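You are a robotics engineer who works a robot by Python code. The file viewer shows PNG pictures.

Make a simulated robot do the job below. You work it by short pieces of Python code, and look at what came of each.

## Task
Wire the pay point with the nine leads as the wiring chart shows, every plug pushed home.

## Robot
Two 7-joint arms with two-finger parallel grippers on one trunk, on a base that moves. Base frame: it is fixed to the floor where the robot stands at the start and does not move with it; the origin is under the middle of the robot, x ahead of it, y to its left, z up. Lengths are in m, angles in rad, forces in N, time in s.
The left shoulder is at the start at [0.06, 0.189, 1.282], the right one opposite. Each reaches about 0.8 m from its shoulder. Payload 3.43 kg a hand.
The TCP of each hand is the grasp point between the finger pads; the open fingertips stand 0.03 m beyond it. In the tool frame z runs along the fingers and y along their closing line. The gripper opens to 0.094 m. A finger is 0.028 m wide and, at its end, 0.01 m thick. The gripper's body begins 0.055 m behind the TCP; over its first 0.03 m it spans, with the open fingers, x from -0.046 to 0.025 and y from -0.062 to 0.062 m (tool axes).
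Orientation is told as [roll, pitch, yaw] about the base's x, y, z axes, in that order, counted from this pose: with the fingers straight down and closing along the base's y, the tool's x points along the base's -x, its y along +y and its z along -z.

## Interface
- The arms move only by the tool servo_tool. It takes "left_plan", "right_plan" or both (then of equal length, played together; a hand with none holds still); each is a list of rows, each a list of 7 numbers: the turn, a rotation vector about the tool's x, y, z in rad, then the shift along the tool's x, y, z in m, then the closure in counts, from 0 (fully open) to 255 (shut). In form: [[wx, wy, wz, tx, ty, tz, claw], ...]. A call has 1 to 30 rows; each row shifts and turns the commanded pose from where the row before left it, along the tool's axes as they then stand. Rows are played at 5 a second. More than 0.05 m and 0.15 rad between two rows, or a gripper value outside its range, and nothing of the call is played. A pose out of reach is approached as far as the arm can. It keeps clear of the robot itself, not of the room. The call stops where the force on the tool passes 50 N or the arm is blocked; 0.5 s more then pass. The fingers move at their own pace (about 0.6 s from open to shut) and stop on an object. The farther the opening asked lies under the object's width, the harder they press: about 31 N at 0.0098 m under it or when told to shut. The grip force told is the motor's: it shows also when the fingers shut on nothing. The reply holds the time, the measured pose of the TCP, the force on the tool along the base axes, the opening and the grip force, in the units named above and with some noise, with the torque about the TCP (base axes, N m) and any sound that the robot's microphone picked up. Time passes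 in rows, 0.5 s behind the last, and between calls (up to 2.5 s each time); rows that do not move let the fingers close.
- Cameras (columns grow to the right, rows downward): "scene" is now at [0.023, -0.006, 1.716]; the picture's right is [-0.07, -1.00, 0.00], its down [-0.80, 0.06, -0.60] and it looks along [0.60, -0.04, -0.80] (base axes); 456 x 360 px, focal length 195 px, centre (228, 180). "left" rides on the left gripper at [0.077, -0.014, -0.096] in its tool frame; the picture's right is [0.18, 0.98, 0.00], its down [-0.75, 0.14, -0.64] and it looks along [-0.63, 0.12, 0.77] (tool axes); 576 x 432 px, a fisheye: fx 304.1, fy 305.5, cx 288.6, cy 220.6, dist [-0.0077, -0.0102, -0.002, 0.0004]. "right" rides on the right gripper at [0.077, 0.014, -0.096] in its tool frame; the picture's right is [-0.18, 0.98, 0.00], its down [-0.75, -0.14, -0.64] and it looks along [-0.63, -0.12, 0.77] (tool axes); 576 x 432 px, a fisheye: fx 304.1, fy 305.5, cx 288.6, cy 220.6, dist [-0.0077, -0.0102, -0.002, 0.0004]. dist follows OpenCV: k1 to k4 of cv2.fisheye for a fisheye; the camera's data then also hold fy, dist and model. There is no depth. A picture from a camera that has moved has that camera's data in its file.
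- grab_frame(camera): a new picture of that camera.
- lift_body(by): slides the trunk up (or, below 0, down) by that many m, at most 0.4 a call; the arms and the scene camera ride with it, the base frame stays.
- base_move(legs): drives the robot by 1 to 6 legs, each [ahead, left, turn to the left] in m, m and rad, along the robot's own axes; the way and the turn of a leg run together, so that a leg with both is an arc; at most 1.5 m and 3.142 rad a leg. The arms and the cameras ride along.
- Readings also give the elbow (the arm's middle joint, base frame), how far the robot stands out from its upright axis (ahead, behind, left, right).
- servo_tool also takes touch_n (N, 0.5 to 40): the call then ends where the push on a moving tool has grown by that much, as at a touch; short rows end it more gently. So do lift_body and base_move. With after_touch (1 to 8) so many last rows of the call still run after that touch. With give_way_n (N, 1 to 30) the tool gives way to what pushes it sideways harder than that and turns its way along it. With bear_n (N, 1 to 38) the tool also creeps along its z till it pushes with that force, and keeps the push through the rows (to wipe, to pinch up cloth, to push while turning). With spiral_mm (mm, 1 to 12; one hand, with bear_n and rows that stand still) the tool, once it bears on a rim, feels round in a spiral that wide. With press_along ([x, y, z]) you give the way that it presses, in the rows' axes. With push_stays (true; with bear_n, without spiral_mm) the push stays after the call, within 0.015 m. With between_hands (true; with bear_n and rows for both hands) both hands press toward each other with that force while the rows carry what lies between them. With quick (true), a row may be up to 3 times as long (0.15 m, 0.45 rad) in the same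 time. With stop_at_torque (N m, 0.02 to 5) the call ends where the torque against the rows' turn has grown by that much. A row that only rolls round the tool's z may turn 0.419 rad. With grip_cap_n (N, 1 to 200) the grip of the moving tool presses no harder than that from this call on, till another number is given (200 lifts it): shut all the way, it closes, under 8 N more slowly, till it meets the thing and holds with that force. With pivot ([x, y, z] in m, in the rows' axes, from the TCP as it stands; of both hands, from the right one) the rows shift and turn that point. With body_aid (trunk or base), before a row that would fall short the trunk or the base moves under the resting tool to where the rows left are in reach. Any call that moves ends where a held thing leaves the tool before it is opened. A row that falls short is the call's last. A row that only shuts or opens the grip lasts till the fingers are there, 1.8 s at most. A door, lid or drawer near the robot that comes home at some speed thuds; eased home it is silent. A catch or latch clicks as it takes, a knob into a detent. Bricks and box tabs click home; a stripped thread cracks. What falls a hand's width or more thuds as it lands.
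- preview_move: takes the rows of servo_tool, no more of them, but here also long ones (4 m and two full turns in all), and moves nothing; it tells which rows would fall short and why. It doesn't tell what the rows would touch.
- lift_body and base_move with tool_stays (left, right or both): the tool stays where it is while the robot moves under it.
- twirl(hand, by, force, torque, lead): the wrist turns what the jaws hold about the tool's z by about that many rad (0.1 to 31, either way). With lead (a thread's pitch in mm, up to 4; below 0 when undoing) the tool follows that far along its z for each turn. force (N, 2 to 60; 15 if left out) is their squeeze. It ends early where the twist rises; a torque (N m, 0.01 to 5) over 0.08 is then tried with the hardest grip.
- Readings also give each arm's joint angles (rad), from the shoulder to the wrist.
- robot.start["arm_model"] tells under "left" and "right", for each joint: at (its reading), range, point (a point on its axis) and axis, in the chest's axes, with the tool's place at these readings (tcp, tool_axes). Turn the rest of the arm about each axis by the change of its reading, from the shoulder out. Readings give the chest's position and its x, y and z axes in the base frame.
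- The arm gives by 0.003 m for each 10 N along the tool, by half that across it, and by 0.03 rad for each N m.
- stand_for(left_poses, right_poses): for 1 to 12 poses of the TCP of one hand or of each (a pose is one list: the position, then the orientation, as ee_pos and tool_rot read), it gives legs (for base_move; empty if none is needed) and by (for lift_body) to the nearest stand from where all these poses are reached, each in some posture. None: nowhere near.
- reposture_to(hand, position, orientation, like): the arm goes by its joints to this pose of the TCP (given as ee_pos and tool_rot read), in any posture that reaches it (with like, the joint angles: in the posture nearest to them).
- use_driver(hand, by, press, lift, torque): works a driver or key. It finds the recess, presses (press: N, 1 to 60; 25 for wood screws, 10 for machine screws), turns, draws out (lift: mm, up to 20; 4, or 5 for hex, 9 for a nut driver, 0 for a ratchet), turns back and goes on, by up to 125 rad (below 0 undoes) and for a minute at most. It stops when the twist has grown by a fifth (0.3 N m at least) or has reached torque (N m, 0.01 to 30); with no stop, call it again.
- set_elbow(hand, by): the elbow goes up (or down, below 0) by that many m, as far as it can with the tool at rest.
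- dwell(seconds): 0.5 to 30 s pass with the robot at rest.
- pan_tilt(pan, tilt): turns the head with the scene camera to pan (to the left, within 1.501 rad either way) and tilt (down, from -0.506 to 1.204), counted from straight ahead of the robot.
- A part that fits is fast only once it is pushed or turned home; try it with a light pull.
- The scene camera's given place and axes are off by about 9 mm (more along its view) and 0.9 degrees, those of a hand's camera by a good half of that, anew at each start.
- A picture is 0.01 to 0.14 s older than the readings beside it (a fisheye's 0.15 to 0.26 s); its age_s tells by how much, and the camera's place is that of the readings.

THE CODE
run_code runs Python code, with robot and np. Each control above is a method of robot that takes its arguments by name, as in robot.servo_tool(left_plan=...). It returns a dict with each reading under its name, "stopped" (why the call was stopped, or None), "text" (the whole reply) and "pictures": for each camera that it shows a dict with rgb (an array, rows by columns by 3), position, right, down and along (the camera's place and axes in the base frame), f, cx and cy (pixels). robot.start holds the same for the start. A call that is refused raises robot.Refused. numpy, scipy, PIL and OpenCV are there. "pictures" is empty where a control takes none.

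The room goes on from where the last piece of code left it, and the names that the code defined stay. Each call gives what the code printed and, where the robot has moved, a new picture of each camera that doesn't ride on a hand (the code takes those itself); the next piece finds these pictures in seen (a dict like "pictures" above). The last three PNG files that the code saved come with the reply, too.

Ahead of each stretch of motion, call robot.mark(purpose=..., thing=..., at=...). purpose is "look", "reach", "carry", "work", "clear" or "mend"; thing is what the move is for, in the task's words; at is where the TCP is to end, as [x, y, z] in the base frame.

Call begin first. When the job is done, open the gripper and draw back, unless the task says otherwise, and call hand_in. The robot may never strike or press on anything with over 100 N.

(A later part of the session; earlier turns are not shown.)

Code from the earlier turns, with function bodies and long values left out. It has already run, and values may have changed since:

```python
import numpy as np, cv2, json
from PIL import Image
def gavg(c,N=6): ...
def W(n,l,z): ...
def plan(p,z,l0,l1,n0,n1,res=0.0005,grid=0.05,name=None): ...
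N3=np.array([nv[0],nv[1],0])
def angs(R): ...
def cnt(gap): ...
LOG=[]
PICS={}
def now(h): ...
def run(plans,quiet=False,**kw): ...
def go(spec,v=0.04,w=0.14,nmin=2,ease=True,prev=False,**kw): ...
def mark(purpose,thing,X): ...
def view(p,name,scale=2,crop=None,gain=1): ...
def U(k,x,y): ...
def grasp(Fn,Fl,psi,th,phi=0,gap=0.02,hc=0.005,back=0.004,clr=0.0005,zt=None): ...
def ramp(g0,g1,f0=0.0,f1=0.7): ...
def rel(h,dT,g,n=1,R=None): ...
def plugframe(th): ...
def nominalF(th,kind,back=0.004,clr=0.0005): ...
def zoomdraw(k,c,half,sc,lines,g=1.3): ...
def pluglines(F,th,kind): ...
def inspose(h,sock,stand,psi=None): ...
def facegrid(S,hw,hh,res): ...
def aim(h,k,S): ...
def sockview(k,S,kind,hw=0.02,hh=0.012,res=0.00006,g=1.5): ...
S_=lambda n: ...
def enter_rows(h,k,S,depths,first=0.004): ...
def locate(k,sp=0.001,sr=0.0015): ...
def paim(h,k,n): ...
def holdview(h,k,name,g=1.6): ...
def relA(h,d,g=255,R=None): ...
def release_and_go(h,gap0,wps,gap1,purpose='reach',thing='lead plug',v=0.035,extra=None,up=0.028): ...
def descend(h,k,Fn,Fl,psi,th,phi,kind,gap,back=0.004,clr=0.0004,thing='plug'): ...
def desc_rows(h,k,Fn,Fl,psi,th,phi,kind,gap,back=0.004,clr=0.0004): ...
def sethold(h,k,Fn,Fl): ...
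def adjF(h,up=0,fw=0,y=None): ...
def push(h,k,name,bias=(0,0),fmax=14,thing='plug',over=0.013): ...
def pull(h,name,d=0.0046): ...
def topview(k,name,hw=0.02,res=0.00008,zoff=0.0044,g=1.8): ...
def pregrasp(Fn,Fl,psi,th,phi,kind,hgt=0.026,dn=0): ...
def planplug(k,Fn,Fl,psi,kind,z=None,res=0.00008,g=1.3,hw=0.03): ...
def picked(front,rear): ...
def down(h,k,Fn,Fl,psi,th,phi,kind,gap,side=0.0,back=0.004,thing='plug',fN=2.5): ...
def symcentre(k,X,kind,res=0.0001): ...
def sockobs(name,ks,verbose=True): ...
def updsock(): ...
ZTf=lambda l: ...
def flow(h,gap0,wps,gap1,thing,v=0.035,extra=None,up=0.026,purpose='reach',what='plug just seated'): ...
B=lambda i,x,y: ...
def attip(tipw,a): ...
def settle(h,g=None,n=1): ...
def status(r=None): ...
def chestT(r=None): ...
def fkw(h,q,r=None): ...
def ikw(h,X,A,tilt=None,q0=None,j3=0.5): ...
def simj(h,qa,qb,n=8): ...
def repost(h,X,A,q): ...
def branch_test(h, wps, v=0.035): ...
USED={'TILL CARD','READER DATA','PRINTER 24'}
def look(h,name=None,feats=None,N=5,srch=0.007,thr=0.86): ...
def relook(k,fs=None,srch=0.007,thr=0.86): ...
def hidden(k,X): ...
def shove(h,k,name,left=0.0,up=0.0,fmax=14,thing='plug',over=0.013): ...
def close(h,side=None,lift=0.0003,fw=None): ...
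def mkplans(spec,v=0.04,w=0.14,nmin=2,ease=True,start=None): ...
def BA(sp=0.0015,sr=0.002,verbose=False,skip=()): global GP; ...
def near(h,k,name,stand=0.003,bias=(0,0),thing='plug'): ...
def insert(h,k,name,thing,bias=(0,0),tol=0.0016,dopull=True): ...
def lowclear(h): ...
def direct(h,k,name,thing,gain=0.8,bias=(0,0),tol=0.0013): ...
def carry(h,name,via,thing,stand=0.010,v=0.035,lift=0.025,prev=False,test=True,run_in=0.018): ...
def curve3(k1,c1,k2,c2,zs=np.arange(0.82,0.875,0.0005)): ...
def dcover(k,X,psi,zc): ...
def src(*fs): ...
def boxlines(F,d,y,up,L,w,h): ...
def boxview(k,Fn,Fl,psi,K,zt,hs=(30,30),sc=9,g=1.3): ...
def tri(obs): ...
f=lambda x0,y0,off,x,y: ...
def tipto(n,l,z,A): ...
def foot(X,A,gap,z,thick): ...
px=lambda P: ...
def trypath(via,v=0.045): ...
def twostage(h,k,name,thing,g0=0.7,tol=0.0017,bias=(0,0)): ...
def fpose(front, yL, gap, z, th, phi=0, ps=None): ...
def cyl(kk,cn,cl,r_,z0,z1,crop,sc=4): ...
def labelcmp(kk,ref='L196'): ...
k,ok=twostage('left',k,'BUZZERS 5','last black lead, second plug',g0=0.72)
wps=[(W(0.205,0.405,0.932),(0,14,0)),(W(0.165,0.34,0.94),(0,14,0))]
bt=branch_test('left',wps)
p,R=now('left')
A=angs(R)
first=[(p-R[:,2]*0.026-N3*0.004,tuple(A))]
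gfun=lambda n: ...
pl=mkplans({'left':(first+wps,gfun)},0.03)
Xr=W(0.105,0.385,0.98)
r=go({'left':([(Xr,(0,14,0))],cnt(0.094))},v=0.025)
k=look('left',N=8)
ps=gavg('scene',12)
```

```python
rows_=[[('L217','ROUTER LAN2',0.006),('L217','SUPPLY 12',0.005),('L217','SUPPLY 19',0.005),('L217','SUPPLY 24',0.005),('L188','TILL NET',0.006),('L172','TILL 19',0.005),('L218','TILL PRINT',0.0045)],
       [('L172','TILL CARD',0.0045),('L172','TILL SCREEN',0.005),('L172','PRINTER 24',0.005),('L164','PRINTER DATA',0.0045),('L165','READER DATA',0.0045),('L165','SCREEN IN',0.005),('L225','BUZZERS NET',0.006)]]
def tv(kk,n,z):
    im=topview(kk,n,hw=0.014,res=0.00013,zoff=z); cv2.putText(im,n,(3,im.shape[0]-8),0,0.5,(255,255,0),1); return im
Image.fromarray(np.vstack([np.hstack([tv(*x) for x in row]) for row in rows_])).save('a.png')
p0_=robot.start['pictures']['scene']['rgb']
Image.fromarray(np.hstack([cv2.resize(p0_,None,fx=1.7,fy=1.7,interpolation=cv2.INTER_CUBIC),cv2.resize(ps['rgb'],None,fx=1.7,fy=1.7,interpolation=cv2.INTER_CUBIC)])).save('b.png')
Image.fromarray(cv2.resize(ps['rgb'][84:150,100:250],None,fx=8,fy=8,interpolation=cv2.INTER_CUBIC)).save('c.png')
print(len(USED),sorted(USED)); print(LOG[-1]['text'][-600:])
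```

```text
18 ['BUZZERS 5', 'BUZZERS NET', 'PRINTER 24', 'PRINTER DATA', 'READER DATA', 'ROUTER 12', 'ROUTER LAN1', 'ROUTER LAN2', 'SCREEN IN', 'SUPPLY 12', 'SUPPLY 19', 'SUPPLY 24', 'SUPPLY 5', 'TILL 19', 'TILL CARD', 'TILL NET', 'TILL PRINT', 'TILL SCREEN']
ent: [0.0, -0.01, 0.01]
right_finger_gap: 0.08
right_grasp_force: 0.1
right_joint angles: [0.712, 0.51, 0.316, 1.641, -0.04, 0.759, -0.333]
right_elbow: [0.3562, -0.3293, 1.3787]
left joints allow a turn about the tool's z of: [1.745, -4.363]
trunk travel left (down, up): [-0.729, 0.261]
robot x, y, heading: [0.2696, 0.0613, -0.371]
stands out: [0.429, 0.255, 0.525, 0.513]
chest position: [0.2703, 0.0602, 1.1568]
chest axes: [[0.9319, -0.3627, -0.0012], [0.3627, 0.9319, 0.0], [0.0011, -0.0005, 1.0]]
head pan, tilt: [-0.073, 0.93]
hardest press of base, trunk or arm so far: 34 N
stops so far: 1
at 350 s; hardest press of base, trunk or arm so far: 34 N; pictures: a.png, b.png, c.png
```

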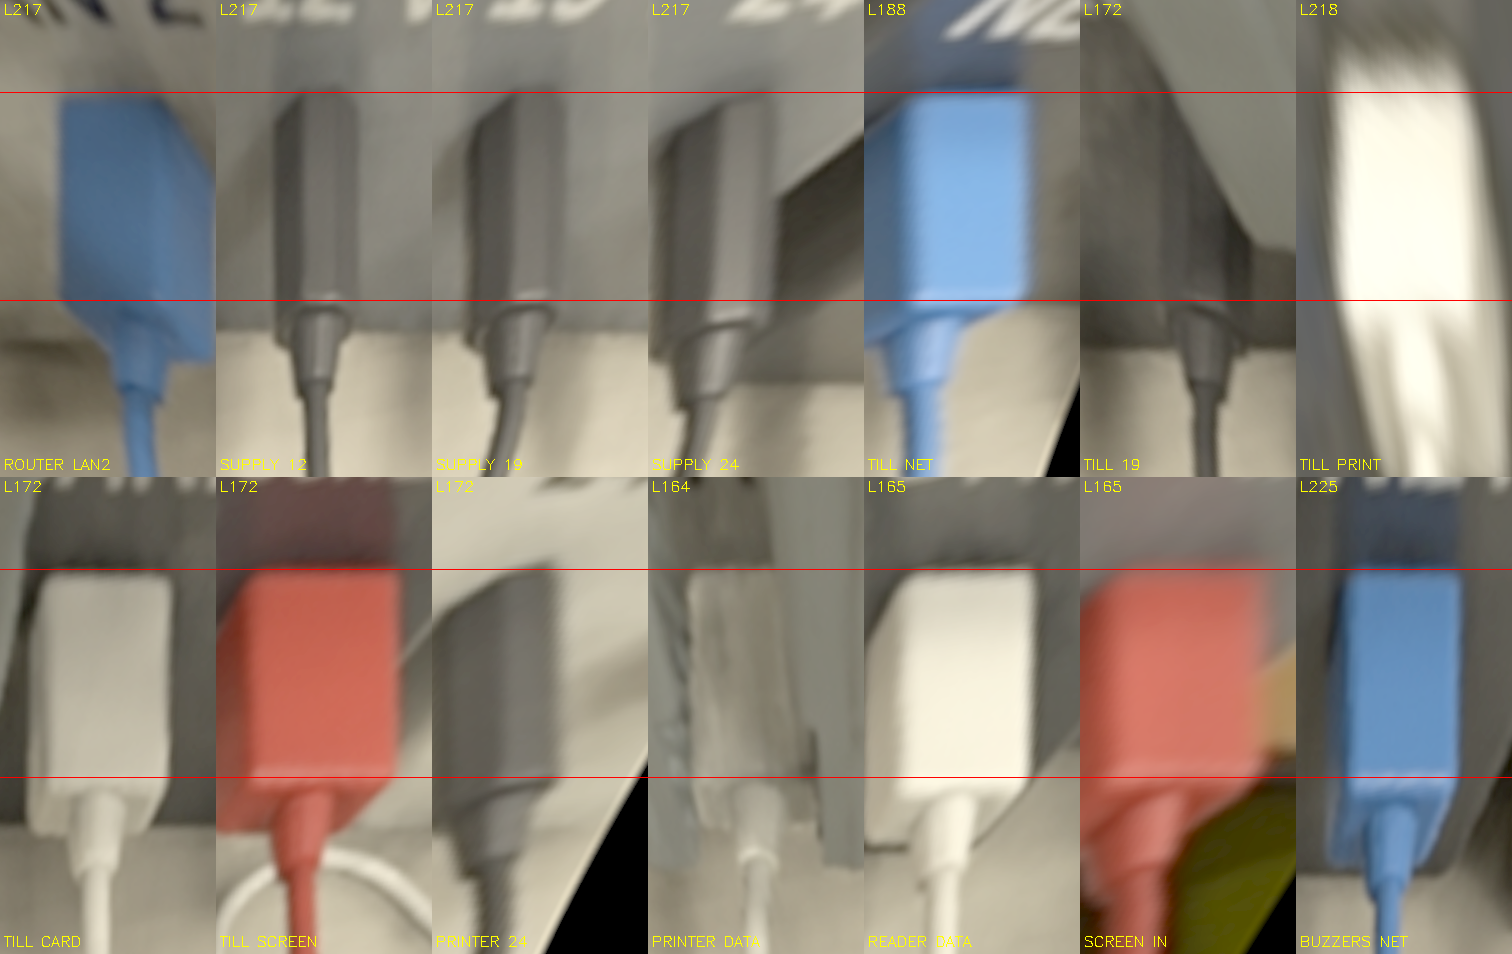

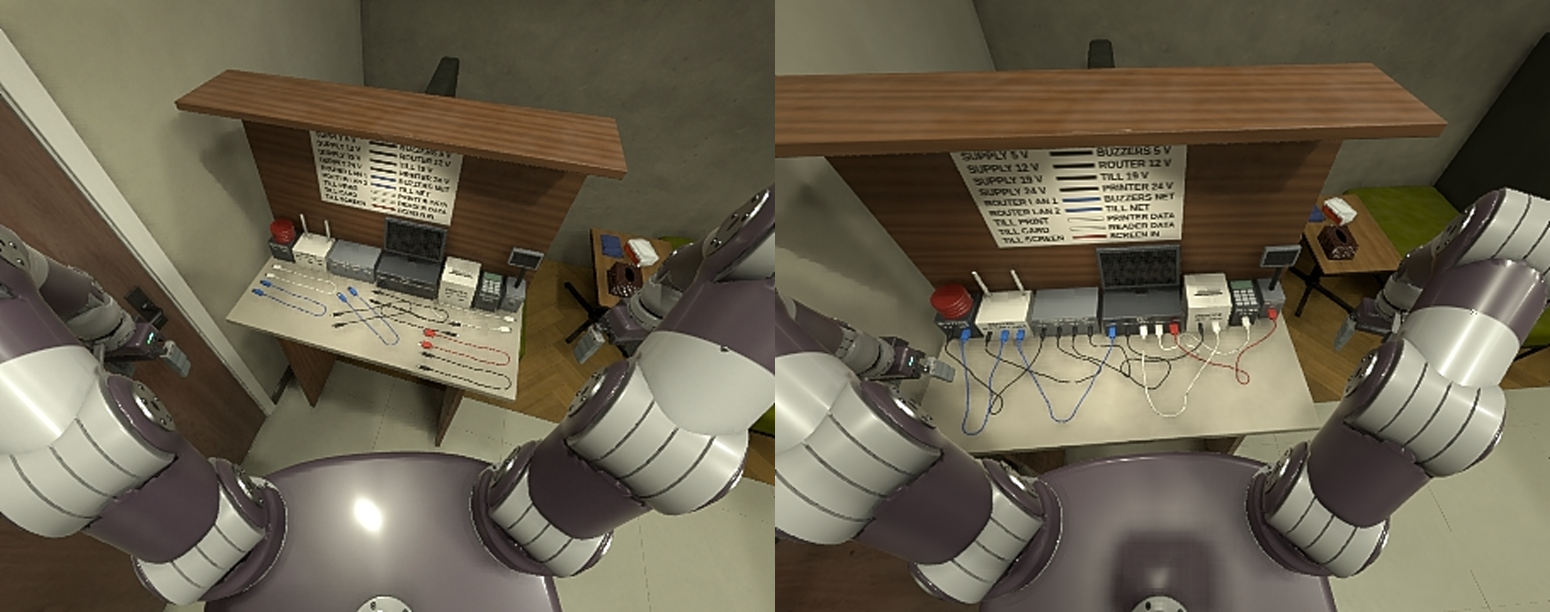

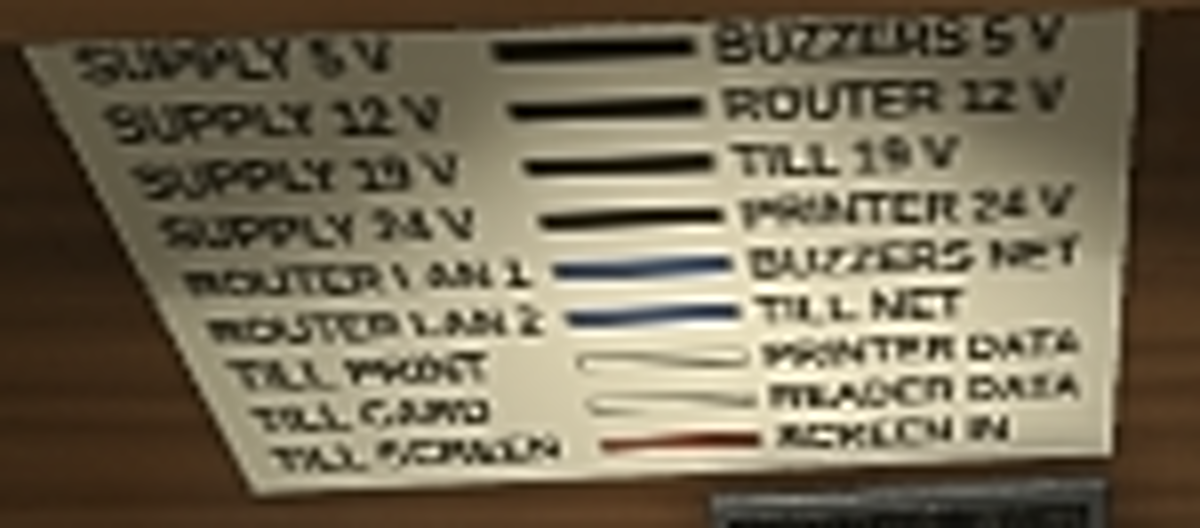

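Request:
hand_in()

```text
Handed in.
```

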